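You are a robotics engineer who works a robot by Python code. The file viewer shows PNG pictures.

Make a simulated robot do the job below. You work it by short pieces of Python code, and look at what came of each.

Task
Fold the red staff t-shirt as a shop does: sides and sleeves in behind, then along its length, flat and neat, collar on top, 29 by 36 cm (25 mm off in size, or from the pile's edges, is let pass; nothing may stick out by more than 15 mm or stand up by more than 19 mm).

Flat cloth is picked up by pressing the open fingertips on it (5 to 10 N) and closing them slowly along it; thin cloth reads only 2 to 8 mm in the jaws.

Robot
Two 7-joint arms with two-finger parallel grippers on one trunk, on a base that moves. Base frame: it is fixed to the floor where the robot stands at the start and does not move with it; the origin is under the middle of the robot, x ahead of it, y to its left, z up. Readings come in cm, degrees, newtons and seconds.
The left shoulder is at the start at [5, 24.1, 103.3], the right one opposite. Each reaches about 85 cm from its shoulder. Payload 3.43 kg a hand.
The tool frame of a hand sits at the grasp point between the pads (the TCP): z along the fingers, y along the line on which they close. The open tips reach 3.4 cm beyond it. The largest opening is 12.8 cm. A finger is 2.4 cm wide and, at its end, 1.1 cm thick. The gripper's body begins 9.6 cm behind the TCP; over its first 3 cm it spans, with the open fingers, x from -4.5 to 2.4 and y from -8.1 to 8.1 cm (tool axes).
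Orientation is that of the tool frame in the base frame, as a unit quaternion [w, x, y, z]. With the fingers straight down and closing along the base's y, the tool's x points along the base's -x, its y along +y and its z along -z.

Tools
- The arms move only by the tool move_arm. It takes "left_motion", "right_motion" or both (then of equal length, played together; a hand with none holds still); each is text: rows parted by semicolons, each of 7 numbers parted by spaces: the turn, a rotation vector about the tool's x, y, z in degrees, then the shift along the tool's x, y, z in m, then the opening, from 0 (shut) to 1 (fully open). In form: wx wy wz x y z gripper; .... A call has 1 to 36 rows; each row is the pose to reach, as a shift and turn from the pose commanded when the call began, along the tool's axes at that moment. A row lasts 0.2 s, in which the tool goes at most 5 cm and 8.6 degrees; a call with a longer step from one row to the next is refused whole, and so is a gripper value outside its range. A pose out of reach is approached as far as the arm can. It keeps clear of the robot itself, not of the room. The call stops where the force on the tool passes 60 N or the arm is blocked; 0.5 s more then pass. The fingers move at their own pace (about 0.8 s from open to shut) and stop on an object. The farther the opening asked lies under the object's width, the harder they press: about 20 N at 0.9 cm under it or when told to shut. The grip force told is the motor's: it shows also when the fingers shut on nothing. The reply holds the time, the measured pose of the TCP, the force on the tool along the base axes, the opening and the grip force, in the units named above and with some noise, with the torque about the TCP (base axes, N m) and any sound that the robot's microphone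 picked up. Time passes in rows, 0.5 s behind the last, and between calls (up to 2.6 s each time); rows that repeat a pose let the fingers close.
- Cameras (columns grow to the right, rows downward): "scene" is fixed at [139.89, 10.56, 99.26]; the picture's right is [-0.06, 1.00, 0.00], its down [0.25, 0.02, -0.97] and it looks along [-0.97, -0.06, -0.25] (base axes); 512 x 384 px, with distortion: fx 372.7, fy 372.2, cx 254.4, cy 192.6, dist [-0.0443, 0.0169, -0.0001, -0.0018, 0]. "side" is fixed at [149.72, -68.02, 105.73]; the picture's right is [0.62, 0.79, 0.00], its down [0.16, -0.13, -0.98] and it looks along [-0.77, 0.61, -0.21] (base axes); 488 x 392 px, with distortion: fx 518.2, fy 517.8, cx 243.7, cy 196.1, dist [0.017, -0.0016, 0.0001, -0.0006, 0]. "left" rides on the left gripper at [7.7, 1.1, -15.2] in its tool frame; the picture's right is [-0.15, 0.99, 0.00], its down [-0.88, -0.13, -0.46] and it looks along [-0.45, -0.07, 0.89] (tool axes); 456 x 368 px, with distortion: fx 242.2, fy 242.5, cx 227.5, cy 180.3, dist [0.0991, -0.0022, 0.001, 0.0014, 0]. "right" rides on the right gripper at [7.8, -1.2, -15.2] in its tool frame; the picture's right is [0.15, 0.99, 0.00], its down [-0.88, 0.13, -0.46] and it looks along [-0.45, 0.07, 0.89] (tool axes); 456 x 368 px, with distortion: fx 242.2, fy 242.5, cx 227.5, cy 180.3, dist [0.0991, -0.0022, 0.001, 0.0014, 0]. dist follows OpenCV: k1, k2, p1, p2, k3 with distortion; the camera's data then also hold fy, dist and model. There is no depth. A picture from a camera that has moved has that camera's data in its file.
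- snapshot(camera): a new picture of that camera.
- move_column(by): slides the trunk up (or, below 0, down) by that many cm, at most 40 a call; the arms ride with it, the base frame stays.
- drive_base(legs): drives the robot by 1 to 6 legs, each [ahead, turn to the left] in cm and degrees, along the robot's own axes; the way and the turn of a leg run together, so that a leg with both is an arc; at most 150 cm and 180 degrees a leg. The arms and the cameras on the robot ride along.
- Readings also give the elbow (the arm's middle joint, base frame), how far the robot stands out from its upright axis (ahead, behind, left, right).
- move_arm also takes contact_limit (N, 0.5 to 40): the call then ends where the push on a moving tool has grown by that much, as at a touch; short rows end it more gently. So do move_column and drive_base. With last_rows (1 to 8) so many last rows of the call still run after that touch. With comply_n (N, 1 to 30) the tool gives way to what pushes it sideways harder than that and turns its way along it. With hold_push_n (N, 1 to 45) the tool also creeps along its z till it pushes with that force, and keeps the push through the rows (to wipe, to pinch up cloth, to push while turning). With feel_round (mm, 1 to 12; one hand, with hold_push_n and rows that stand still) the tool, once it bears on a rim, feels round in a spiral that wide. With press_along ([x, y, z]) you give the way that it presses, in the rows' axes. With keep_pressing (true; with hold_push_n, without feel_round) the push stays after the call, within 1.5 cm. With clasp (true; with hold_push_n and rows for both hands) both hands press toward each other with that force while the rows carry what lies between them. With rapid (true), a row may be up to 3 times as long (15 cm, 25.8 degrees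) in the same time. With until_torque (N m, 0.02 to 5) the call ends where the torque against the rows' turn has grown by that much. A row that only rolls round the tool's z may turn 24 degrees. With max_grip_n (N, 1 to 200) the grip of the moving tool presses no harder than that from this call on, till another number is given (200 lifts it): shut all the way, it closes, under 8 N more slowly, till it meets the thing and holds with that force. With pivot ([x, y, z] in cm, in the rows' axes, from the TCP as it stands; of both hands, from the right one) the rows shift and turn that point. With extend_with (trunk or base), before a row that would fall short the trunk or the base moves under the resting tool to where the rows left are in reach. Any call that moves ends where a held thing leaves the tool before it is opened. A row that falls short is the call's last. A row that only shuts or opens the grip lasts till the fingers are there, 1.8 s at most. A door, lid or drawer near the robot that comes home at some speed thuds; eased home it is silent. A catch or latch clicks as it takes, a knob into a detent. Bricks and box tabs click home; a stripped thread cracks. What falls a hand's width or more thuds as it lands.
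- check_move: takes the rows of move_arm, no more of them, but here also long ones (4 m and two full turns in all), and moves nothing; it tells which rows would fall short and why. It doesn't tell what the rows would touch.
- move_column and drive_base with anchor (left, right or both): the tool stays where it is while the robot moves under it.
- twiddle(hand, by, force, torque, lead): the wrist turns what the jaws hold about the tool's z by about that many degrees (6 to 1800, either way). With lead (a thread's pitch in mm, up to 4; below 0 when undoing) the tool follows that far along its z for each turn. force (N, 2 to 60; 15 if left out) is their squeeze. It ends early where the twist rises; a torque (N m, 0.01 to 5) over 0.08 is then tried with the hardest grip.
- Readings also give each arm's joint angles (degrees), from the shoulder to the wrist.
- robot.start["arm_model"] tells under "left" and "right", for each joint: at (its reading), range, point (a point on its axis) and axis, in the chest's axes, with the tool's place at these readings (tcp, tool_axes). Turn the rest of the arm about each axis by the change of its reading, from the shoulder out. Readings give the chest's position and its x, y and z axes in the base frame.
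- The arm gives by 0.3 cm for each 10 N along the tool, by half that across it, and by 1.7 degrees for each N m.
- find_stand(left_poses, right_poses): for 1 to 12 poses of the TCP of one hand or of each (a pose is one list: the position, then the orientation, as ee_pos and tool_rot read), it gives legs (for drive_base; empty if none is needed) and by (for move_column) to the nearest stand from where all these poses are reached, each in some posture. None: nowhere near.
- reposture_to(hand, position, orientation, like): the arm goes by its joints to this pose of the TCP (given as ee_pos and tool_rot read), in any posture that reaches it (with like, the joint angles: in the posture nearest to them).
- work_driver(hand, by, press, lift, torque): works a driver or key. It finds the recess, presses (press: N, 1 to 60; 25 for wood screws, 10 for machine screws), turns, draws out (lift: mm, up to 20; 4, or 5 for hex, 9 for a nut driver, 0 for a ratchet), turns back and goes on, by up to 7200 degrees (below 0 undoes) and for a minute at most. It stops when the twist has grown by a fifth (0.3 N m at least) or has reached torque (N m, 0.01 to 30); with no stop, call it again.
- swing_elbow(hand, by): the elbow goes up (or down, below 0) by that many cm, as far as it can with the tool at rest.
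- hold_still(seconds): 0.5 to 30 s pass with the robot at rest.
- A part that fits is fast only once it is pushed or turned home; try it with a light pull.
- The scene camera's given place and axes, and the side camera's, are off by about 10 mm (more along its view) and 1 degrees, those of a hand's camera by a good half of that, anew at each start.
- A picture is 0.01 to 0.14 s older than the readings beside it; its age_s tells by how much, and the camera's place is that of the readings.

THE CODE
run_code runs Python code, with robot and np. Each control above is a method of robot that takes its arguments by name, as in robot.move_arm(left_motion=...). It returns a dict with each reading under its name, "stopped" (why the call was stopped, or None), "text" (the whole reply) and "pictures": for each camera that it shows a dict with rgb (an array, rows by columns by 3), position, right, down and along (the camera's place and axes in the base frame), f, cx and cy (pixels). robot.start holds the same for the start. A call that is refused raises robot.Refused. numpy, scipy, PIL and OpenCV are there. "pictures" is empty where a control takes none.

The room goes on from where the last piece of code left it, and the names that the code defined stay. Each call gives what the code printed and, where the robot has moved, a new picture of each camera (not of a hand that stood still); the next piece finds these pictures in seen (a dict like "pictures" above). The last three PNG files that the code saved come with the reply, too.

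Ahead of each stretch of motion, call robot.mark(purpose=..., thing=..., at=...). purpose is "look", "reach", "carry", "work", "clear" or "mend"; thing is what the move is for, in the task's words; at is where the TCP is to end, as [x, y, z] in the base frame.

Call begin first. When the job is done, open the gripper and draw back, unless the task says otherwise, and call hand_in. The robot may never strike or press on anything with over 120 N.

Request:
begin()

```text
The code runs in /workdir/runs/start0.
t: 0.0
left_ee_pos: [39.4, 19.78, 97.99]
left_tool_rot: [0.002, -0.001, 1.0, -0.001]
left_contact_force: [0.0, 0.0, 0.0]
left_wrist_torque: [0.0, 0.0, 0.0]
left_gripper_width: 12.8
left_grasp_force: 0.2
left_joint angles: [125.8, 46.0, -99.7, 107.9, -61.6, 97.9, -118.1]
left_elbow: [23.8, 45.1, 116.4]
right_ee_pos: [35.09, -12.58, 95.31]
right_tool_rot: [0.0, 0.0, 1.0, 0.0]
right_contact_force: [0.0, 0.0, 0.0]
right_wrist_torque: [0.0, 0.0, 0.0]
right_gripper_width: 12.8
right_grasp_force: 0.0
right_joint angles: [115.6, 37.8, -88.0, 115.8, -63.9, 96.8, -100.0]
right_elbow: [28.2, -41.5, 114.5]
trunk travel left (down, up): [-20.4, 19.7]
robot x, y, heading: [0.22, 0.06, 0.1]
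stands out: [44.0, 28.0, 52.0, 47.0]
chest position: [0.0, 0.0, 103.29]
chest axes: [[1.0, 0.0, 0.0], [0.0, 1.0, 0.0], [0.0, 0.0, 1.0]]
at 0 s; pictures: scene, right, left, side
```

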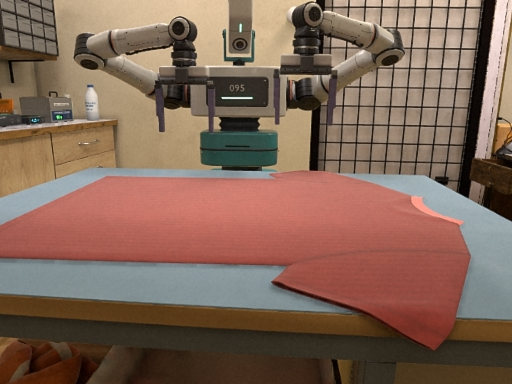

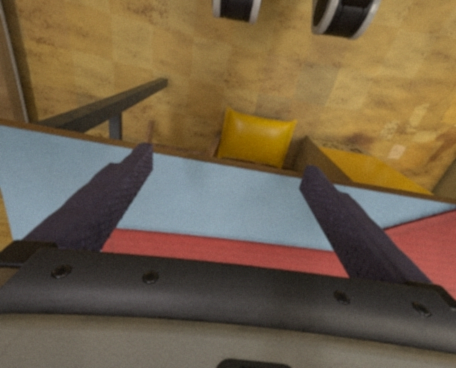

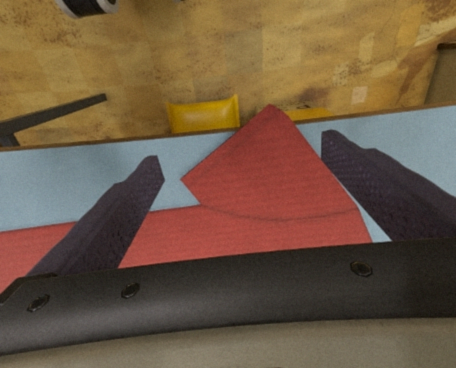

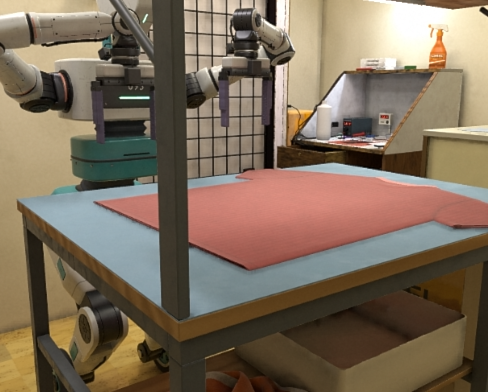

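```python
import cv2, json
from PIL import Image
print(robot.start.keys())
for k,v in robot.start['pictures'].items():
    print(k,{a:(b if a!='rgb' else b.shape) for a,b in v.items()})
print(robot.start['arm_model'])
P0=robot.start['pictures']
def up(img,name,s=2.5):
    Image.fromarray(cv2.resize(img,None,fx=s,fy=s,interpolation=cv2.INTER_CUBIC)).save(name)
up(P0['scene']['rgb'],'scene0.png',3)
up(P0['side']['rgb'],'side0.png',3)
up(P0['left']['rgb'],'left0.png',3)
print([m for m in dir(robot) if not m.startswith('_')])
```

```text
dict_keys(['stopped', 'text', 't', 'left_ee_pos', 'left_tool_rot', 'left_contact_force', 'left_wrist_torque', 'left_gripper_width', 'left_grasp_force', 'left_joint angles', 'left_elbow', 'right_ee_pos', 'right_tool_rot', 'right_contact_force', 'right_wrist_torque', 'right_gripper_width', 'right_grasp_force', 'right_joint angles', 'right_elbow', 'trunk travel left (down, up)', 'robot x, y, heading', 'stands out', 'chest position', 'chest axes', 'pictures', 'arm_model'])
scene {'position': array([139.89,  10.56,  99.26]), 'right': array([-0.0624,  0.9981,  0.    ]), 'down': array([ 0.2509,  0.0157, -0.9679]), 'along': array([-0.966 , -0.0604, -0.2514]), 'f': 372.7, 'cx': 254.4, 'cy': 192.6, 'fy': 372.2, 'dist': array([-0.0443,  0.0169, -0.0001, -0.0018,  0.    ]), 'model': 'radial', 'age_s': 0.055, 'rgb': (384, 512, 3)}
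right {'position': array([ 27.24, -13.67, 110.49]), 'right': array([-0.1468,  0.9891,  0.0017]), 'down': array([0.8814, 0.13  , 0.4542]), 'along': array([ 0.449 ,  0.0682, -0.891 ]), 'f': 242.2, 'cx': 227.5, 'cy': 180.3, 'fy': 242.5, 'dist': array([ 0.0991, -0.0022,  0.001 ,  0.0014,  0.    ]), 'model': 'radial', 'age_s': 0.025, 'rgb': (368, 456, 3)}
left {'position': array([ 31.53,  20.97, 113.16]), 'right': array([ 0.1428,  0.9898, -0.001 ]), 'down': array([ 0.8803, -0.1266,  0.4573]), 'along': array([ 0.4525, -0.0662, -0.8893]), 'f': 242.2, 'cx': 227.5, 'cy': 180.3, 'fy': 242.5, 'dist': array([ 0.0991, -0.0022,  0.001 ,  0.0014,  0.    ]), 'model': 'radial', 'age_s': 0.03, 'rgb': (368, 456, 3)}
side {'position': array([149.72, -68.02, 105.73]), 'right': array([0.6191, 0.7853, 0.    ]), 'down': array([ 0.1648, -0.1299, -0.9777]), 'along': array([-0.7678,  0.6053, -0.2099]), 'f': 518.2, 'cx': 243.7, 'cy': 196.1, 'fy': 517.8, 'dist': array([ 0.017 , -0.0016,  0.0001, -0.0006,  0.    ]), 'model': 'radial', 'age_s': 0.045, 'rgb': (392, 488, 3)}
{'left': {'at': [125.83, 46.03, -99.7, 107.9, -61.6, 97.86, -118.1], 'range': [[-66.0, 170.0], [-23.0, 147.0], [-147.0, 147.0], [2.0, 144.0], [-164.0, 164.0], [-115.0, 115.0], [-172.0, 172.0]], 'point': [[5.0, 17.67, 0.0], [5.0, 24.11, 0.0], [10.23, 30.81, 3.78], [23.8, 45.06, 13.16], [29.78, 37.63, 15.45], [39.33, 19.83, 18.31], [39.34, 19.82, 12.81]], 'axis': [[0.0, -1.0, 0.0], [-0.5854, 0.0, 0.8108], [-0.5629, -0.7197, -0.4064], [0.4787, 0.117, -0.8702], [-0.4681, 0.8725, -0.1402], [0.881, 0.473, 0.0017], [-0.0031, 0.0023, 1.0]], 'slides': [False, False, False, False, False, False, False], 'tcp': [39.4, 19.78, -5.29], 'tool_axes': [[-1.0, -0.0024, -0.0031], [-0.0024, 1.0, -0.0023], [0.0031, -0.0023, -1.0]]}, 'right': {'at': [115.64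, 37.75, -87.97, 115.81, -63.86, 96.77, -99.96], 'range': [[-66.0, 170.0], [-23.0, 147.0], [-147.0, 147.0], [2.0, 144.0], [-164.0, 164.0], [-115.0, 115.0], [-172.0, 172.0]], 'point': [[5.0, -17.68, 0.0], [5.0, -24.12, 0.0], [11.63, -29.81, 3.18], [28.17, -41.52, 11.2], [31.58, -32.54, 13.21], [35.09, -12.59, 15.62], [35.09, -12.59, 10.12]], 'axis': [[0.0, -1.0, 0.0], [0.4327, 0.0, -0.9015], [0.7128, -0.6123, 0.3421], [-0.452, -0.0281, 0.8916], [0.1725, 0.9779, 0.1182], [-0.9848, 0.1736, 0.0004], [-0.0003, 0.0004, -1.0]], 'slides': [False, False, False, False, False, False, False], 'tcp': [35.09, -12.58, -7.98], 'tool_axes': [[-1.0, 0.0007, 0.0003], [0.0007, 1.0, 0.0004], [-0.0003, 0.0004, -1.0]]}}
['Refused', 'start']
at 0 s; pictures: scene0.png, side0.png, left0.png
```

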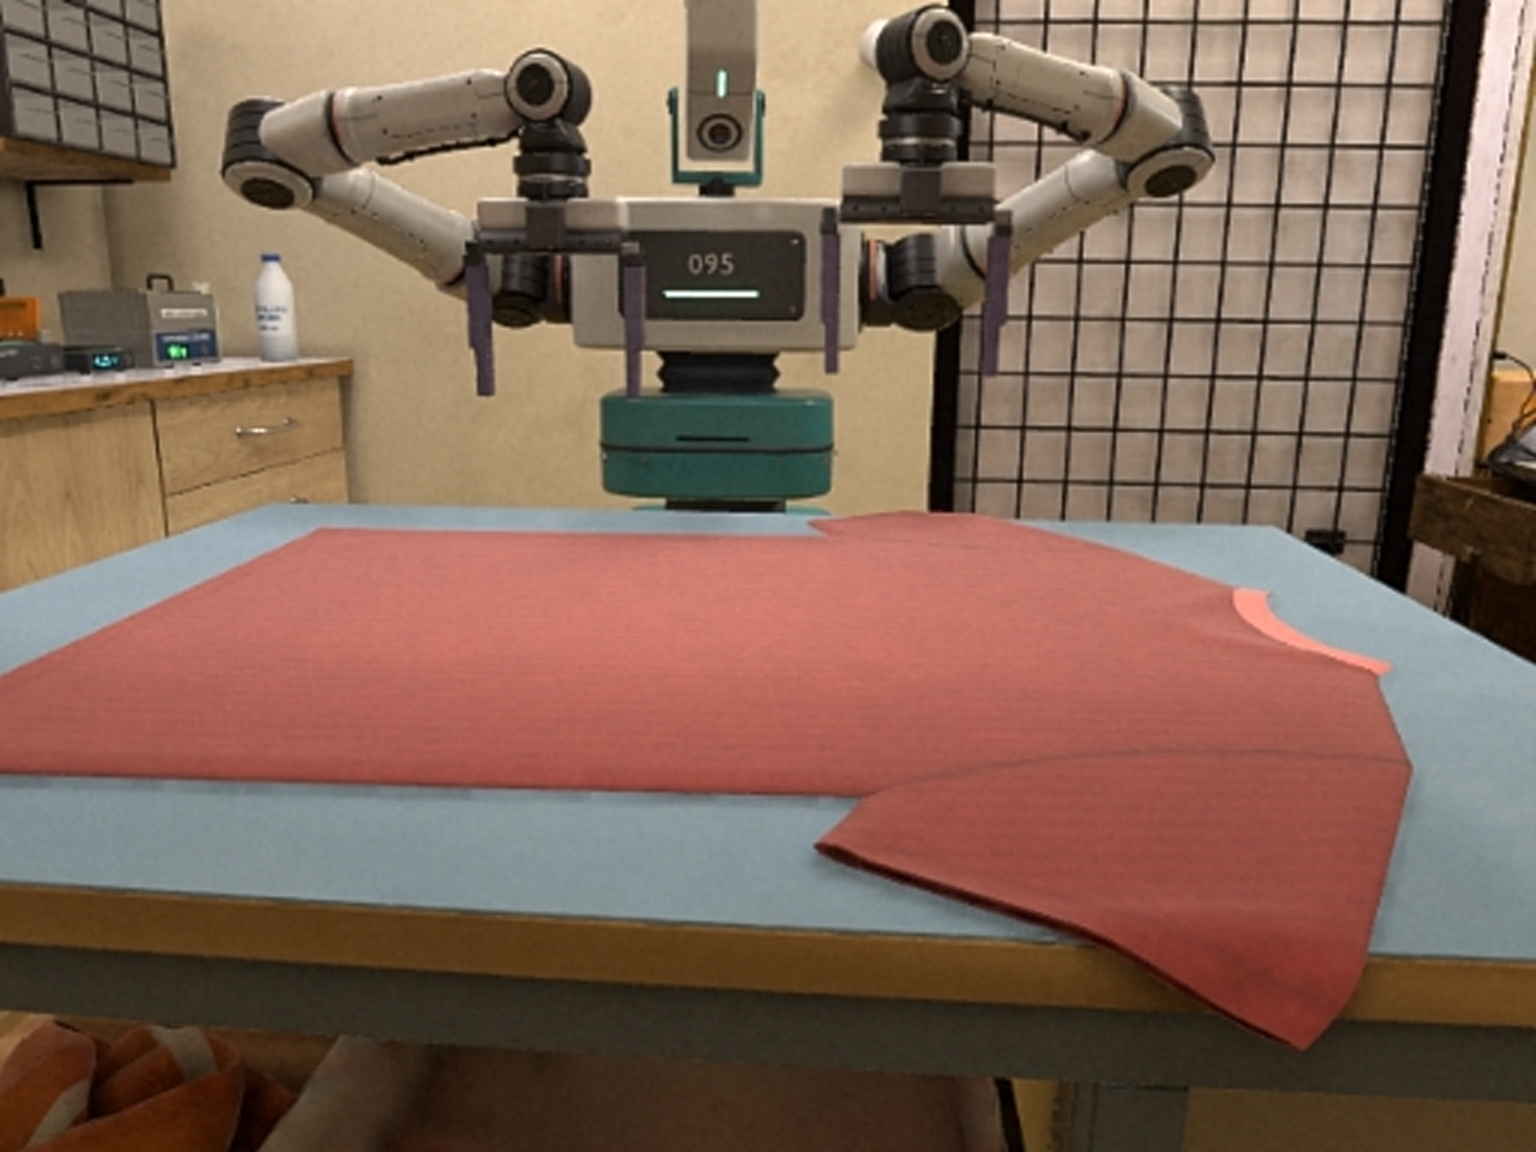

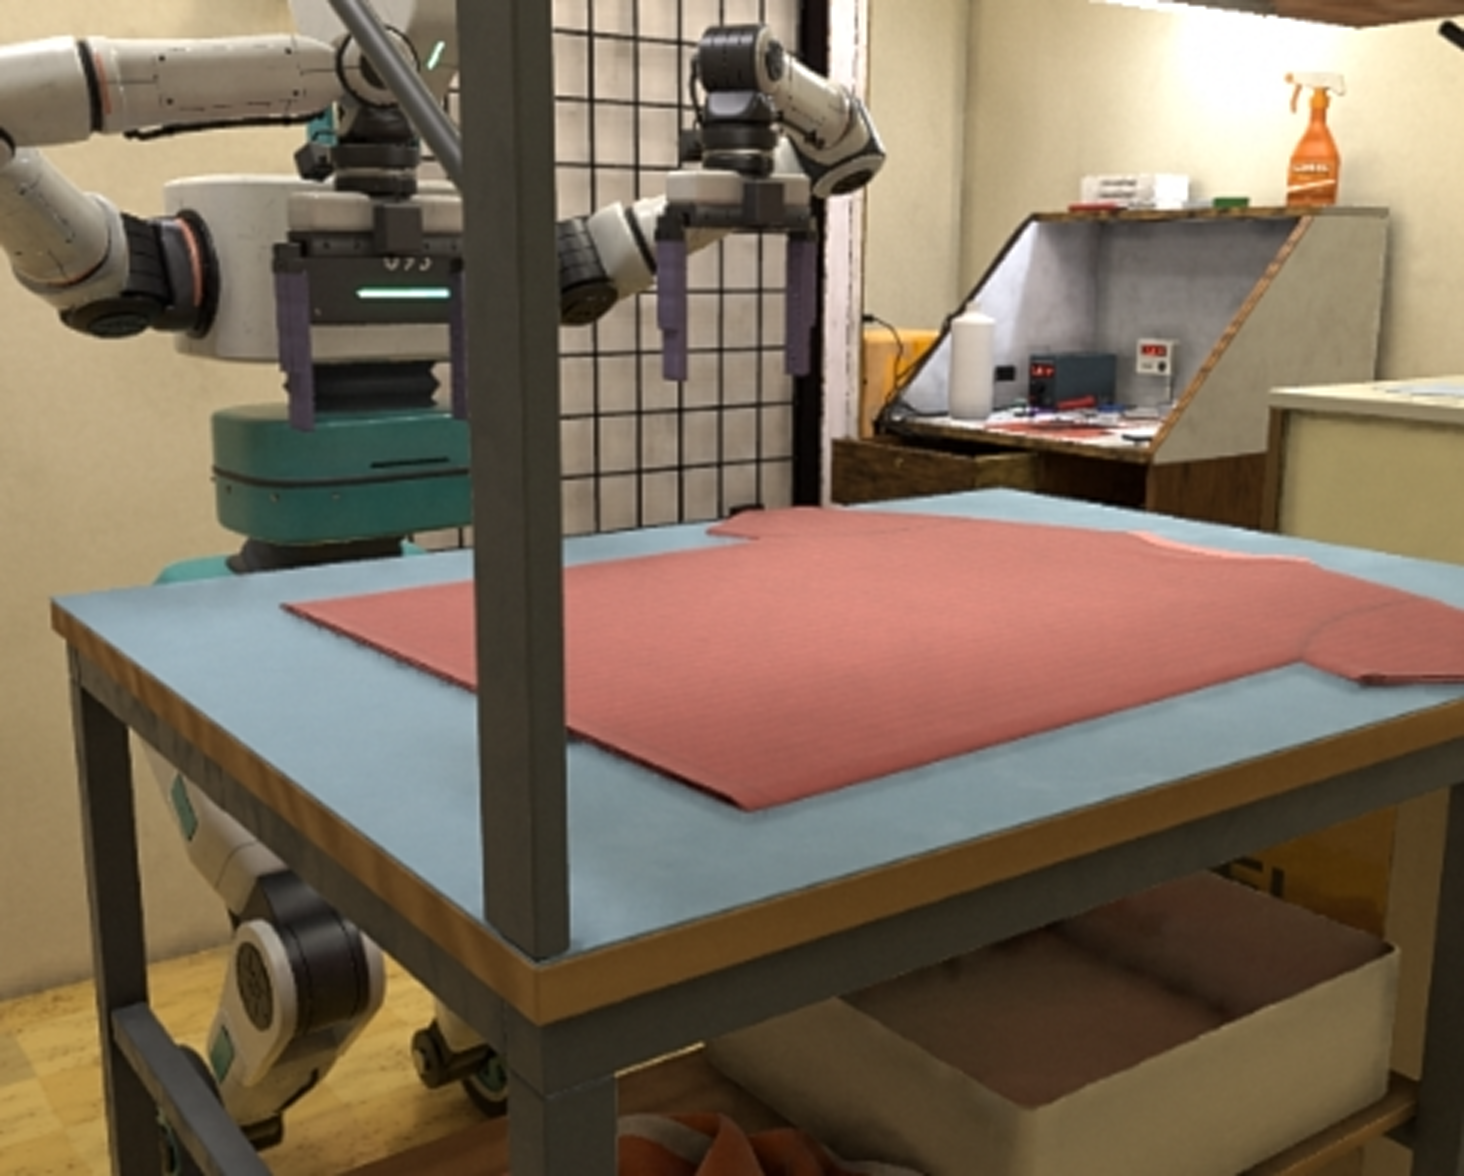

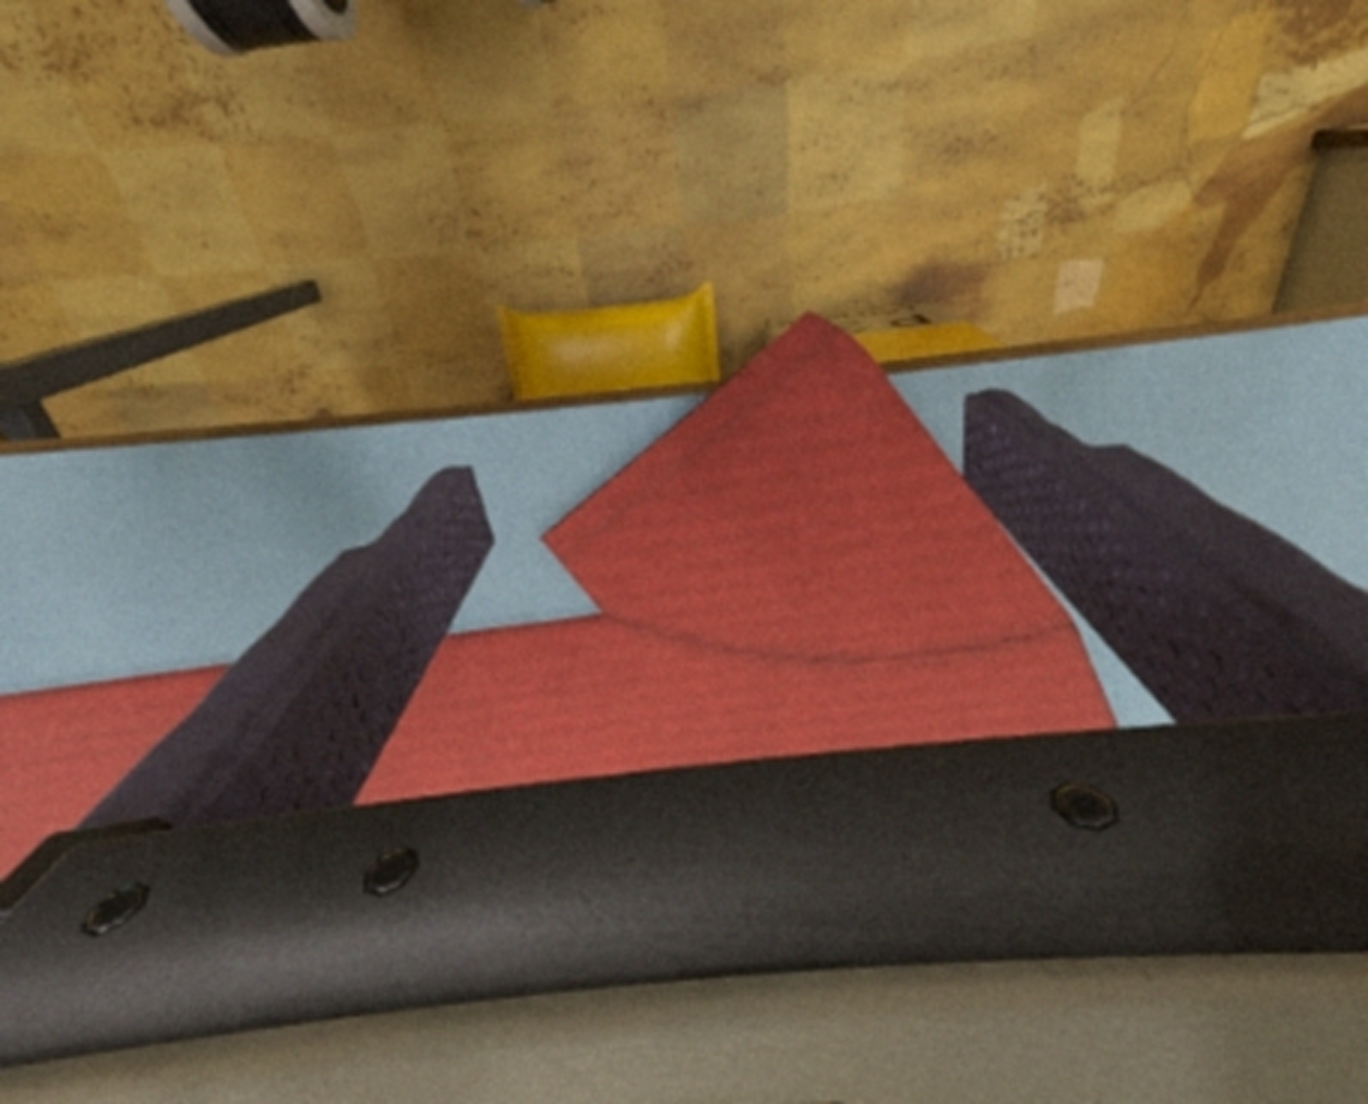

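```python
def K(c): return np.array([[c['f'],0,c['cx']],[0,c['fy'],c['cy']],[0,0,1.]])
def Rm(c): return np.array([c['right'],c['down'],c['along']])
def ray(c,u,v):
    p=cv2.undistortPoints(np.array([[[u,v]]],float),K(c),np.array(c['dist'],float))[0,0]
    d=Rm(c).T@np.array([p[0],p[1],1.]); return d/np.linalg.norm(d)
def proj(c,P):
    P=np.atleast_2d(np.array(P,float))
    Q=(P-c['position'])@Rm(c).T
    uv,_=cv2.projectPoints(Q,np.zeros(3),np.zeros(3),K(c),np.array(c['dist'],float))
    return uv[:,0]
def onz(c,u,v,z):
    d=ray(c,u,v); return c['position']+d*(z-c['position'][2])/d[2]
def tri(obs):
    A=np.zeros((3,3));b=np.zeros(3)
    for c,u,v in obs:
        d=ray(c,u,v);M=np.eye(3)-np.outer(d,d);A+=M;b+=M@c['position']
    p=np.linalg.solve(A,b)
    return p,[np.round(proj(c,p)[0]-[u,v],1) for c,u,v in obs]
def s3(u,v): return ((u+.5)/3-.5,(v+.5)/3-.5)
pts={'hemN':{'scene':(320,528),'side':(281,605)},
'slN':{'scene':(808,522),'left':(541,539),'side':(706,531)},
'pitN':{'scene':(828,535),'left':(603,612),'side':(757,540)},
'pitF':{'scene':(862,797),'side':(1300,660)},
'slF':{'scene':(815,847),'side':(1360,682)},
'tNR':{'scene':(268,504),'side':(52,598)},
'tNL':{'scene':(1275,527),'side':(1000,488)},
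'colF':{'scene':(1392,668),'side':(1316,561)},
'colN':{'scene':(1270,592),'side':(1140,533)},
}
for n,o in pts.items():
    p,e=tri([(P0[k],*s3(*uv)) for k,uv in o.items()]);print(n,p.round(1),e)
up(P0['right']['rgb'],'right0.png',3)
```

```text
hemN [ 55.  -30.2  82.3] [array([ 0.1, -5.9]), array([1. , 7.3])]
slN [46.9 10.1 81.3] [array([ 6.7, -4.7]), array([-9.9,  3.3]), array([-0.3,  6.6])]
pitN [51.5 12.1 81.2] [array([ 7.8, -4.6]), array([-11. ,   2.8]), array([0.1, 6.1])]
pitF [101.9  11.8  82.1] [array([ 0.1, -7.8]), array([1.6, 4.7])]
slF [106.5  10.2  82.2] [array([ 0.1, -6.8]), array([1.5, 3.8])]
tNR [ 42.7 -40.9  81.9] [array([ 0. , -5.7]), array([1. , 7.8])]
tNL [46.2 47.7 81.6] [array([ 0.3, -6.1]), array([0.5, 5.1])]
colF [86.6 38.2 82.3] [array([ 0., -6.]), array([0.8, 3.9])]
colN [70.3 38.3 81.9] [array([ 0.2, -5.7]), array([0.6, 4.3])]
at 0 s; pictures: right0.png
```

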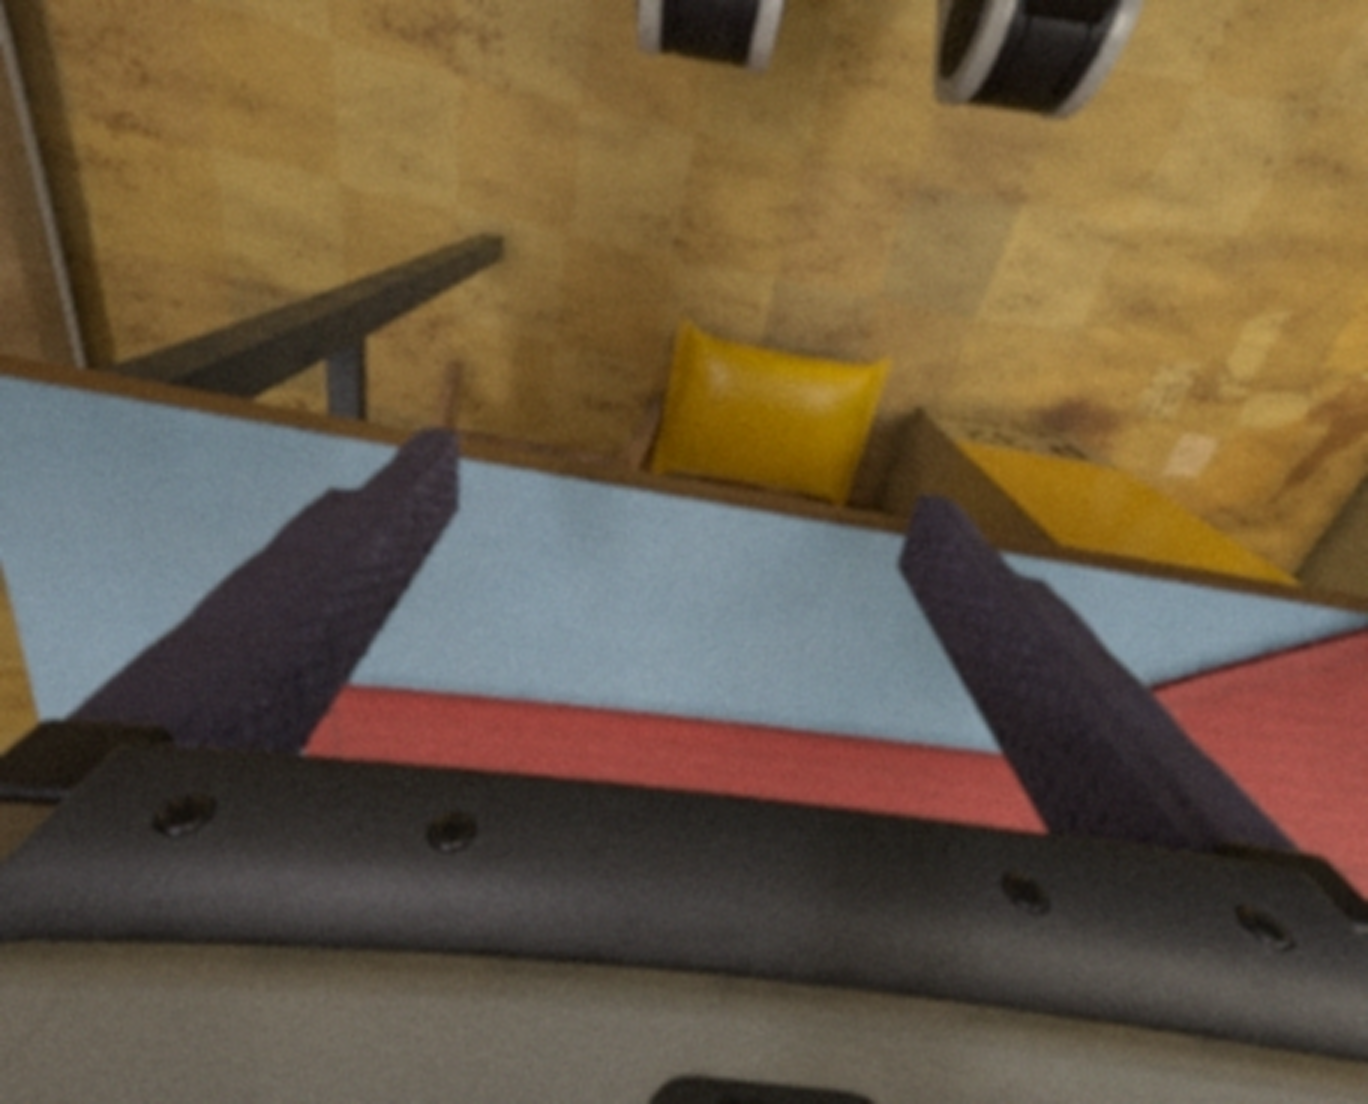

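```python
from PIL import ImageDraw
def crops(img,cs,name,r=16,s=10,cols=4):
    tiles=[]
    pad=cv2.copyMakeBorder(img,r,r,r,r,cv2.BORDER_CONSTANT)
    for (lab,u,v) in cs:
        u=int(round(u));v=int(round(v))
        t=cv2.resize(pad[v:v+2*r+1,u:u+2*r+1],None,fx=s,fy=s,interpolation=cv2.INTER_CUBIC)
        im=Image.fromarray(t);d=ImageDraw.Draw(im)
        for k in range(-r+r%4,r+1,4):
            x=(k+r+.5)*s
            d.line([x,0,x,5],fill=(255,255,0));d.line([0,x,5,x],fill=(255,255,0))
            d.text((x-8,6),str(u+k),fill=(255,255,0));d.text((7,x-5),str(v+k),fill=(255,255,0))
        c=(r+.5)*s
        d.ellipse([c-2,c-2,c+2,c+2],outline=(0,255,0))
        d.text((40,t.shape[0]-14),f'{lab} {u},{v}',fill=(0,255,0))
        tiles.append(np.array(im))
    while len(tiles)%cols: tiles.append(np.zeros_like(tiles[0]))
    Image.fromarray(np.vstack([np.hstack(tiles[i:i+cols]) for i in range(0,len(tiles),cols)])).save(name)
crops(P0['scene']['rgb'],[('R-',162,131),('R+',211,131),('L-',277,124),('L+',330,125),('hemN',106,176),('slN',269,174),('pitN',276,178),('pitF',287,265),('slF',271,282),('tNR',89,168),('tNL',425,175),('colF',464,222),('colN',423,197),('shF',470,255),('tipF',434,349),('shN',366,180)],'c1.png')
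crops(P0['side']['rgb'],[('R-',100,143),('R+',153,139),('L-',225,126),('L+',266,125),('hemN',93,201),('slN',235,177),('pitN',252,180),('pitF',433,220),('slF',453,227),('tNR',17,199),('tNL',333,162),('colF',438,187),('colN',380,177),('hemF',249,270),('tFR',180,321),('shF',472,200)],'c2.png')
```

```text
at 0 s; pictures: c1.png, c2.png
```

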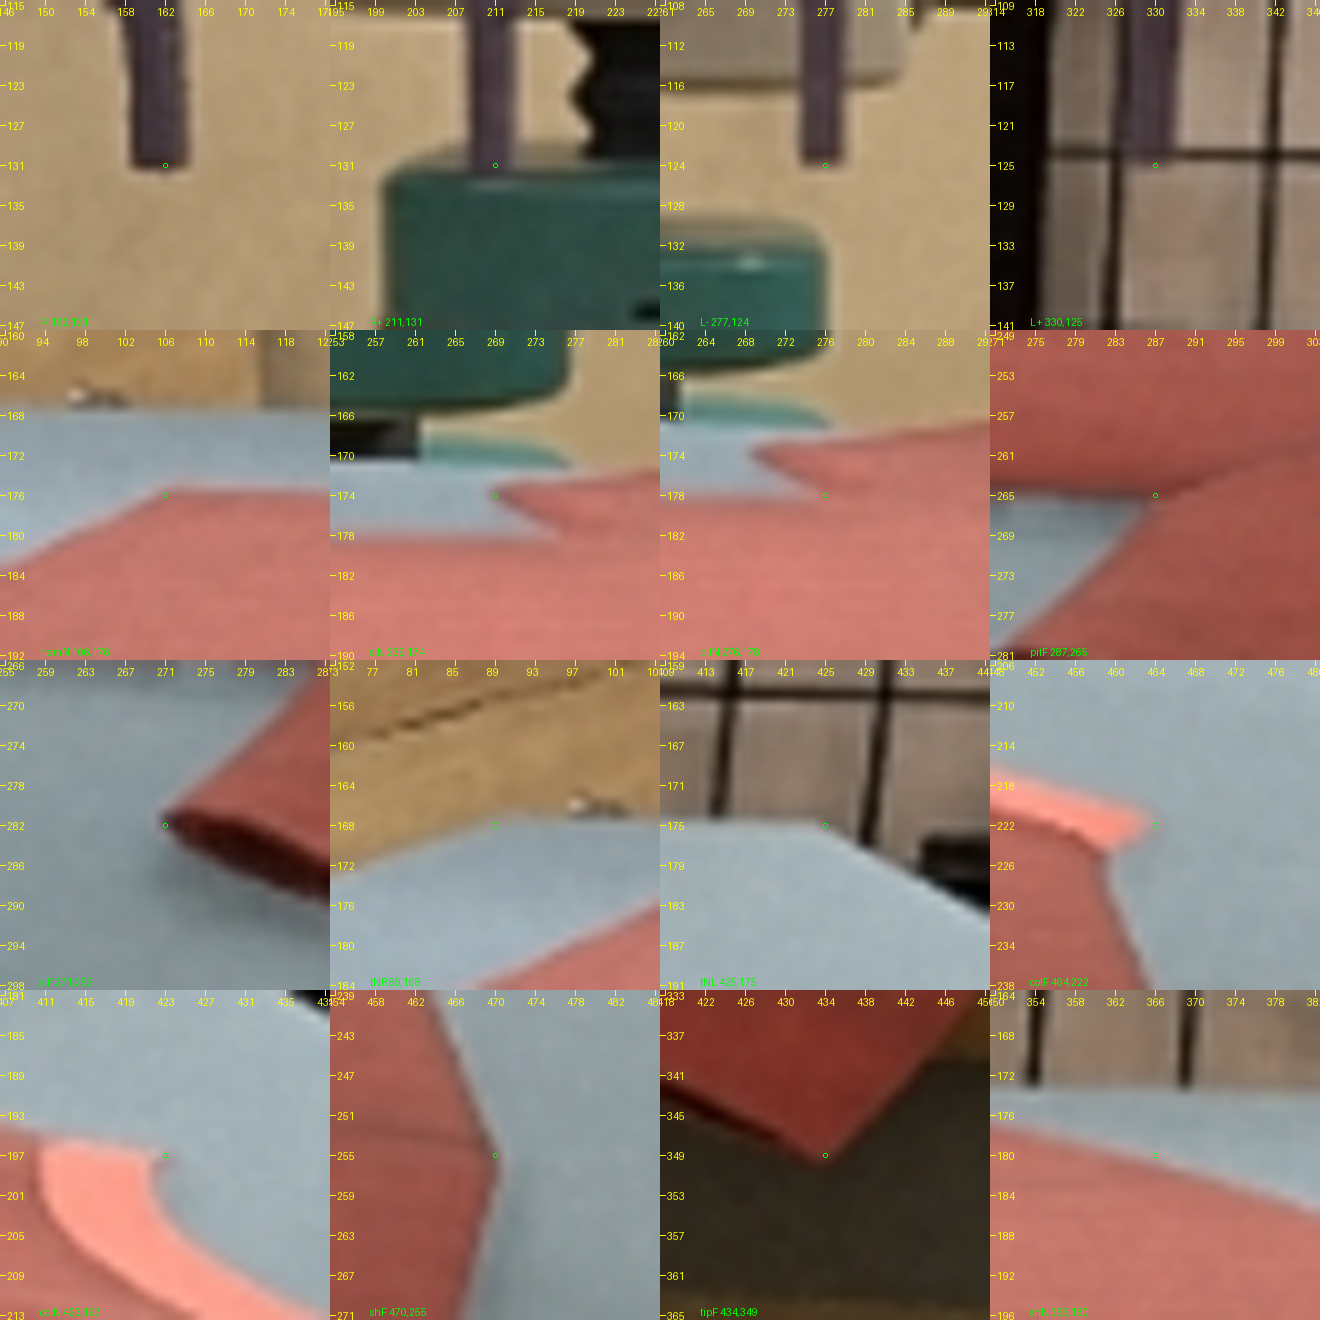

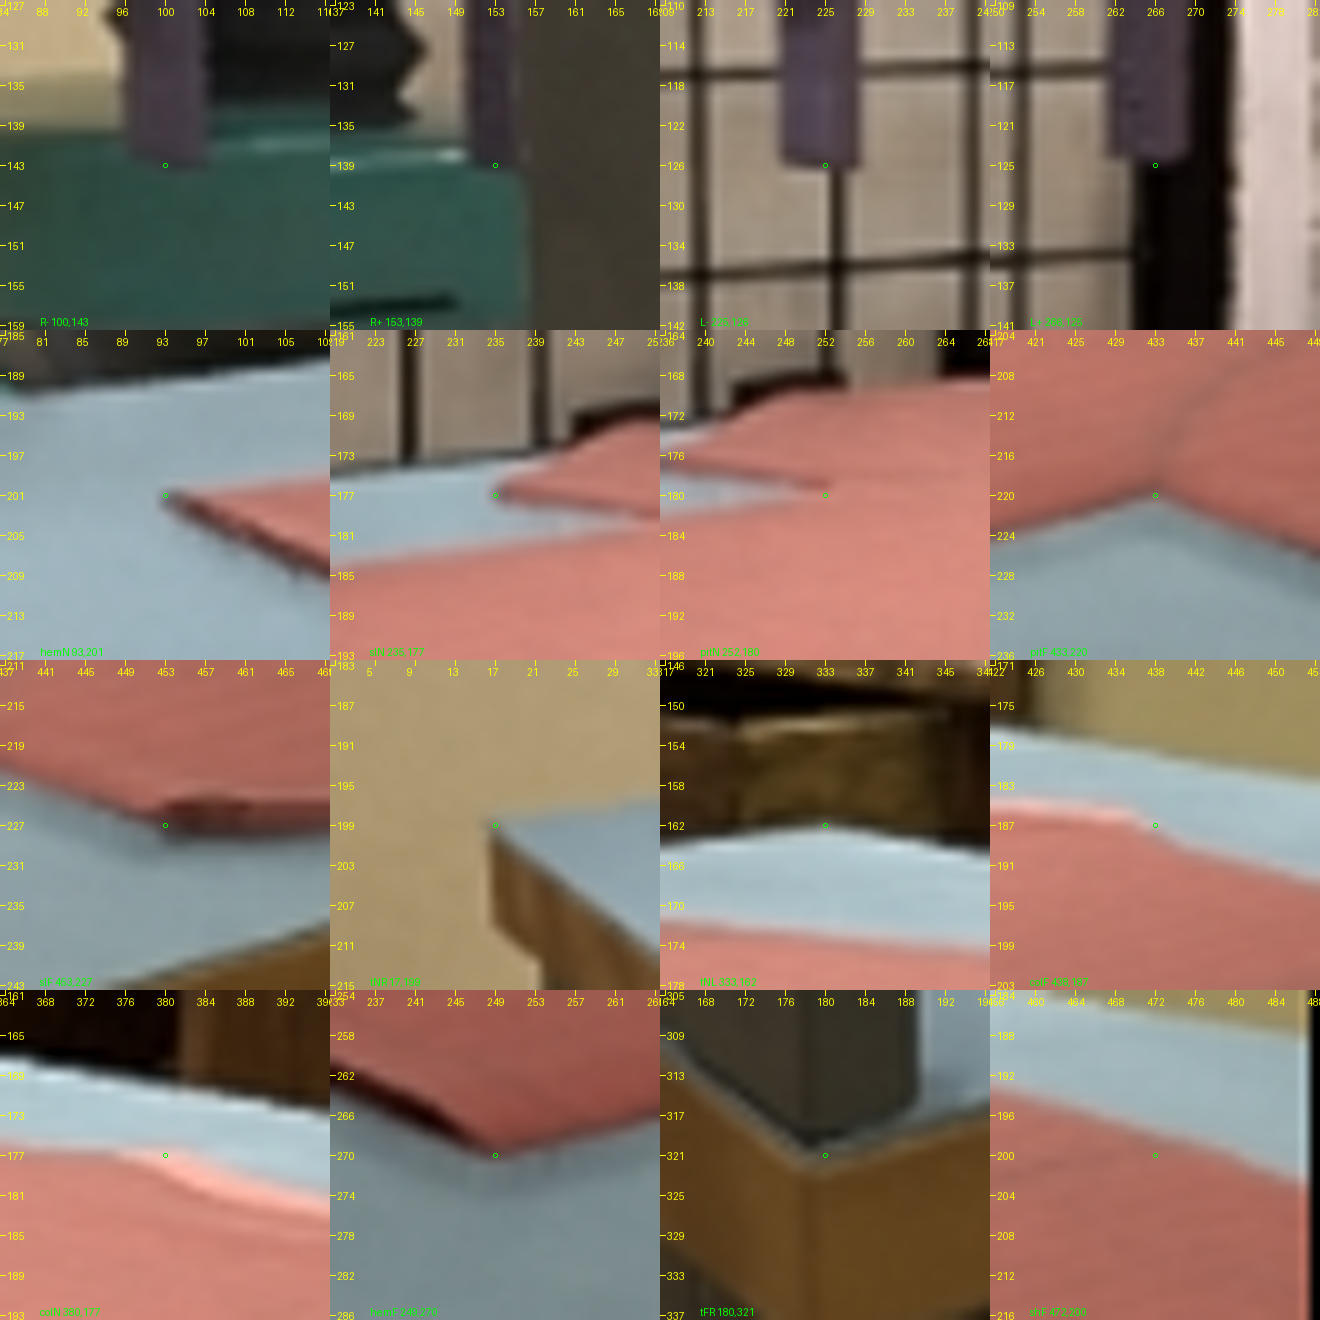

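```python
from scipy.optimize import least_squares
from scipy.spatial.transform import Rotation as Rot
def q2R(q): return Rot.from_quat([q[1],q[2],q[3],q[0]]).as_matrix()
def adj(c,d):
    c=dict(c); R=Rot.from_rotvec(np.radians(d[3:])).as_matrix()
    M=Rm(c)
    u,_,vt=np.linalg.svd(M);M=u@vt
    c['position']=np.array(c['position'])+M.T@d[:3]
    M2=R@M
    c['right'],c['down'],c['along']=M2
    return c
S=robot.start
def toolpt(r,h,p): return np.array(r[h+'_ee_pos'])+q2R(r[h+'_tool_rot'])@np.array(p)
known=[('scene',toolpt(S,'right',[0,-6.95,3.4]),(161.5,131.4)),('scene',toolpt(S,'right',[0,6.95,3.4]),(210.8,131.9)),
('scene',toolpt(S,'left',[0,-6.95,3.4]),(276.8,124.2)),('scene',toolpt(S,'left',[0,6.95,3.4]),(329.4,125.0)),
('side',toolpt(S,'right',[0,-6.95,3.4]),(100.2,142.8)),
('side',toolpt(S,'left',[0,-6.95,3.4]),(224.5,126.1)),('side',toolpt(S,'left',[0,6.95,3.4]),(265.3,124.5))]
def mid(a,b): return s3((a[0]+b[0])/2,(a[1]+b[1])/2)
known+=[('left',toolpt(S,'left',[0,-6.4,3.4]),mid((471,467),(494,541))),('left',toolpt(S,'left',[0,6.4,3.4]),mid((966,395),(964,470))),
('right',toolpt(S,'right',[0,-6.4,3.4]),mid((458,431),(458,510))),('right',toolpt(S,'right',[0,6.4,3.4]),mid((917,497),(899,566)))]
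for k,p,uv in known: print(k,(proj(P0[k],p)[0]-uv).round(1))
obs={'hemN':(.6,{'scene':(106,175.4),'side':(92.8,201)}),
'slN':(.6,{'scene':(268.2,173.8),'left':s3(541,539),'side':(234.5,176.8)}),
'pitN':(.6,{'scene':(276.5,178.5),'left':s3(603,612),'side':(253,179.7)}),
'pitF':(.5,{'scene':(286.7,265.5),'side':(433,220)}),
'slF':(.6,{'scene':(270.6,281.6),'side':(452.5,226.5)}),
'tNR':(0,{'scene':(89.5,167.3),'side':(16.3,198.8)}),
'tNL':(0,{'scene':(424.5,174.8),'side':(333,162)}),
'colF':(.8,{'scene':(463.7,221.5),'side':(436,186)}),
'tFR':(0,{'side':(178.5,321.5)}),
'hemF':(.5,{'side':(249,270)}),
}
# table edge line observations (blue top edge)
edgeN=[('left',s3(0,455)),('left',s3(500,415)),('left',s3(1000,361)),('left',s3(1360,317)),('right',s3(0,376)),('right',s3(500,465)),('right',s3(850,524)),('right',s3(1300,601))]
edgeF=[('scene',s3(0,883)),('scene',s3(500,909)),('scene',s3(1000,937)),('scene',s3(1500,961)),('side',s3(1000,832)),('side',s3(1440,706))]
edgeR=[('scene',s3(0,594)),('right',s3(3,570)),('right',s3(36,715))]
sideN=[('left',s3(0,697)),('left',s3(225,665)),('left',s3(455,634)),('right',s3(352,686)),('right',s3(700,716)),('right',s3(995,752))]
names=list(obs);cams=['scene','side','left','right']
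def unpack(x):
    C={k:adj(P0[k],x[6*i:6*i+6]) for i,k in enumerate(cams)}
    return C,x[24],{n:x[25+3*i:28+3*i] for i,n in enumerate(names)}
def linedist(c,uv,a,b):
    n=np.cross(a-c['position'],b-c['position']);n/=np.linalg.norm(n)
    return ray(c,*uv)@n*c['f']
def res(x):
    C,zt,Pt=unpack(x);r=[]
    for i,k in enumerate(cams):
        s=1 if i<2 else .55
        r+=list(x[6*i:6*i+3]/(np.array([.7,.7,1.2])*s))+list(x[6*i+3:6*i+6]/(.8*s))
    for k,p,uv in known: r+=list((proj(C[k],p)[0]-uv)/(.5 if k in('scene','side') else 1.5))
    for n,(dz,o) in obs.items():
        for k,uv in o.items(): r+=list((proj(C[k],Pt[n])[0]-uv)/(.5 if dz==0 else .9))
        r.append((Pt[n][2]-zt-dz)/(.02 if dz==0 else .25))
    for k,uv in edgeN: r.append(linedist(C[k],uv,Pt['tNR'],Pt['tNL'])/.8)
    for k,uv in edgeF: r.append(linedist(C[k],uv,Pt['tFR'],Pt['tFR']+Pt['tNL']-Pt['tNR'])/.8)
    for k,uv in edgeR: r.append(linedist(C[k],uv,Pt['tNR'],Pt['tFR'])/.8)
    for k,uv in sideN: r.append(linedist(C[k],uv,Pt['hemN'],Pt['pitN'])/2)
    a=Pt['tNL']-Pt['tNR'];b=Pt['tFR']-Pt['tNR']
    r.append(a@b/np.linalg.norm(a)/np.linalg.norm(b)/.002)
    return np.array(r)
x0=np.r_[np.zeros(24),81.,np.concatenate([onz(P0['side'],*obs[n][1]['side'],81) for n in names])]
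sol=least_squares(res,x0,loss='soft_l1')
C0,ZT,Pt=unpack(sol.x)
print(sol.x[:24].reshape(4,6).round(2),ZT,sol.cost)
for n in names: print(n,Pt[n].round(1))
print(res(sol.x)[24:].round(1))
cov=np.linalg.inv(sol.jac.T@sol.jac);print(np.sqrt(np.diag(cov))[24:].round(2))
```

```text
scene [ 9.6 -8.3]
scene [ 9.2 -8.7]
scene [ 9.9 -9.8]
scene [ 10.3 -10.2]
side [1.5 2.9]
side [0.9 2.2]
side [0.3 1.4]
left [-8.6  5.8]
left [-15.7   8.8]
right [-4.7 -3.6]
right [-0.9 -3. ]
[[ 0.26 -0.76 -0.17 -0.95 -1.38  0.18]
 [ 0.03  0.02  0.08  0.19 -0.11  0.42]
 [-0.69  0.47  0.62  0.02  0.7  -0.05]
 [-0.22 -0.26 -0.44  0.35 -0.01 -0.21]] 81.90525410609575 15.496367218676284
hemN [ 51.6 -28.9  82.4]
slN [46.4 10.9 82.4]
pitN [51.  12.9 82.2]
pitF [101.1  13.1  82.3]
slF [105.8  11.2  82.6]
tNR [ 38.2 -39.7  81.9]
tNL [42.3 52.1 81.9]
colF [84.1 41.4 82.5]
tFR [107.3 -42.7  81.9]
hemF [101.1 -28.5  82.4]
[-0.3  0.2 -0.9  0.2  0.  -0.6 -0.1 -0.6  1.1  0.1  0.6  0.4 -0.5 -0.6
  0.5 -0.1 -0.3  0.9 -0.2 -0.7  0.1 -1.   1.  -0.1 -0.7  0.1 -0.5  0.4
 -0.1 -0.4 -0.   0.4 -0.1 -0.4  0.5 -0.1 -0.   0.1 -0.6 -0.3 -1.4 -0.
 -0.4  0.2  0.4 -0.3  0.   0.3 -0.2 -0.3  0.4  0.3  0.2 -0.2 -0.3  0.
  0.1  1.2 -0.1  1.1  0.1 -0.1 -0.2  0.2 -0.3 -0.7  0.1  0.4  0.   0.
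  0.  -0.  -0.   0.5  0.   0.1  0.1 -0.  -0.7 -0.1  0.6 -1.  -0.3  0.7
  0.3  0.8 -0.4 -0.2  0.5 -0.3 -0.2  0.1 -0.6 -0.8 -0.2  0.1]
[0.1  0.34 0.25 0.15 0.18 0.17 0.15 0.21 0.18 0.16 0.38 0.34 0.18 0.37
 0.36 0.19 0.18 0.18 0.1  0.19 0.22 0.1  0.48 0.42 0.19 0.41 0.28 0.1
 0.7  0.56 0.27]
at 0 s; pictures: none, as the robot has not moved
```

```python
D0={k:sol.x[6*i:6*i+6].copy() for i,k in enumerate(cams)}
def cal(pics,k): return adj(pics[k],D0[k])
def top(c,z,xr=(25,125),yr=(-50,60),s=10,grid=5,marks=()):
    # picture: up = +x, left = +y (as robot sees from above)
    xs=np.arange(xr[1],xr[0],-1/s);ys=np.arange(yr[1],yr[0],-1/s)
    X,Y=np.meshgrid(xs,ys,indexing='ij')
    Pw=np.stack([X,Y,np.full_like(X,z)],-1).reshape(-1,3)
    Q=(Pw-c['position'])@Rm(c).T
    ok=Q[:,2]>1
    x=Q[:,0]/np.maximum(Q[:,2],1e-3);y=Q[:,1]/np.maximum(Q[:,2],1e-3);r2=x*x+y*y
    k1,k2,p1,p2,k3=c['dist']
    ok&=r2<2.5
    f=1+k1*r2+k2*r2*r2
    u=c['f']*(x*f+2*p1*x*y+p2*(r2+2*x*x))+c['cx'];v=c['fy']*(y*f+p1*(r2+2*y*y)+2*p2*x*y)+c['cy']
    u[~ok]=-100
    im=cv2.remap(c['rgb'],u.reshape(X.shape).astype('f4'),v.reshape(X.shape).astype('f4'),cv2.INTER_CUBIC)
    if not grid: return im
    im=Image.fromarray(im);d=ImageDraw.Draw(im,'RGBA')
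    for gx in range(int(np.ceil(xr[0]/grid)*grid),int(xr[1])+1,grid):
        r=(xr[1]-gx)*s;d.line([0,r,im.size[0],r],fill=(255,255,255,70 if gx%10==0 else 30));d.text((2,r-10),str(gx),fill=(255,255,0))
    for gy in range(int(np.ceil(yr[0]/grid)*grid),int(yr[1])+1,grid):
        r=(yr[1]-gy)*s;d.line([r,0,r,im.size[1]],fill=(255,255,255,70 if gy%10==0 else 30));d.text((r+2,2),str(gy),fill=(255,255,0))
    for m in marks:
        a=(yr[1]-m[1])*s;b=(xr[1]-m[0])*s;d.ellipse([a-3,b-3,a+3,b+3],outline=(0,255,0))
    return np.array(im)
def save(im,n): Image.fromarray(im).save(n)
save(top(C0['scene'],82.5),'t1.png');save(top(C0['side'],82.5),'t2.png');save(top(C0['left'],82.5,xr=(25,75),yr=(-10,60),s=14),'t3.png')
```

```text
at 0 s; pictures: t1.png, t2.png, t3.png
```

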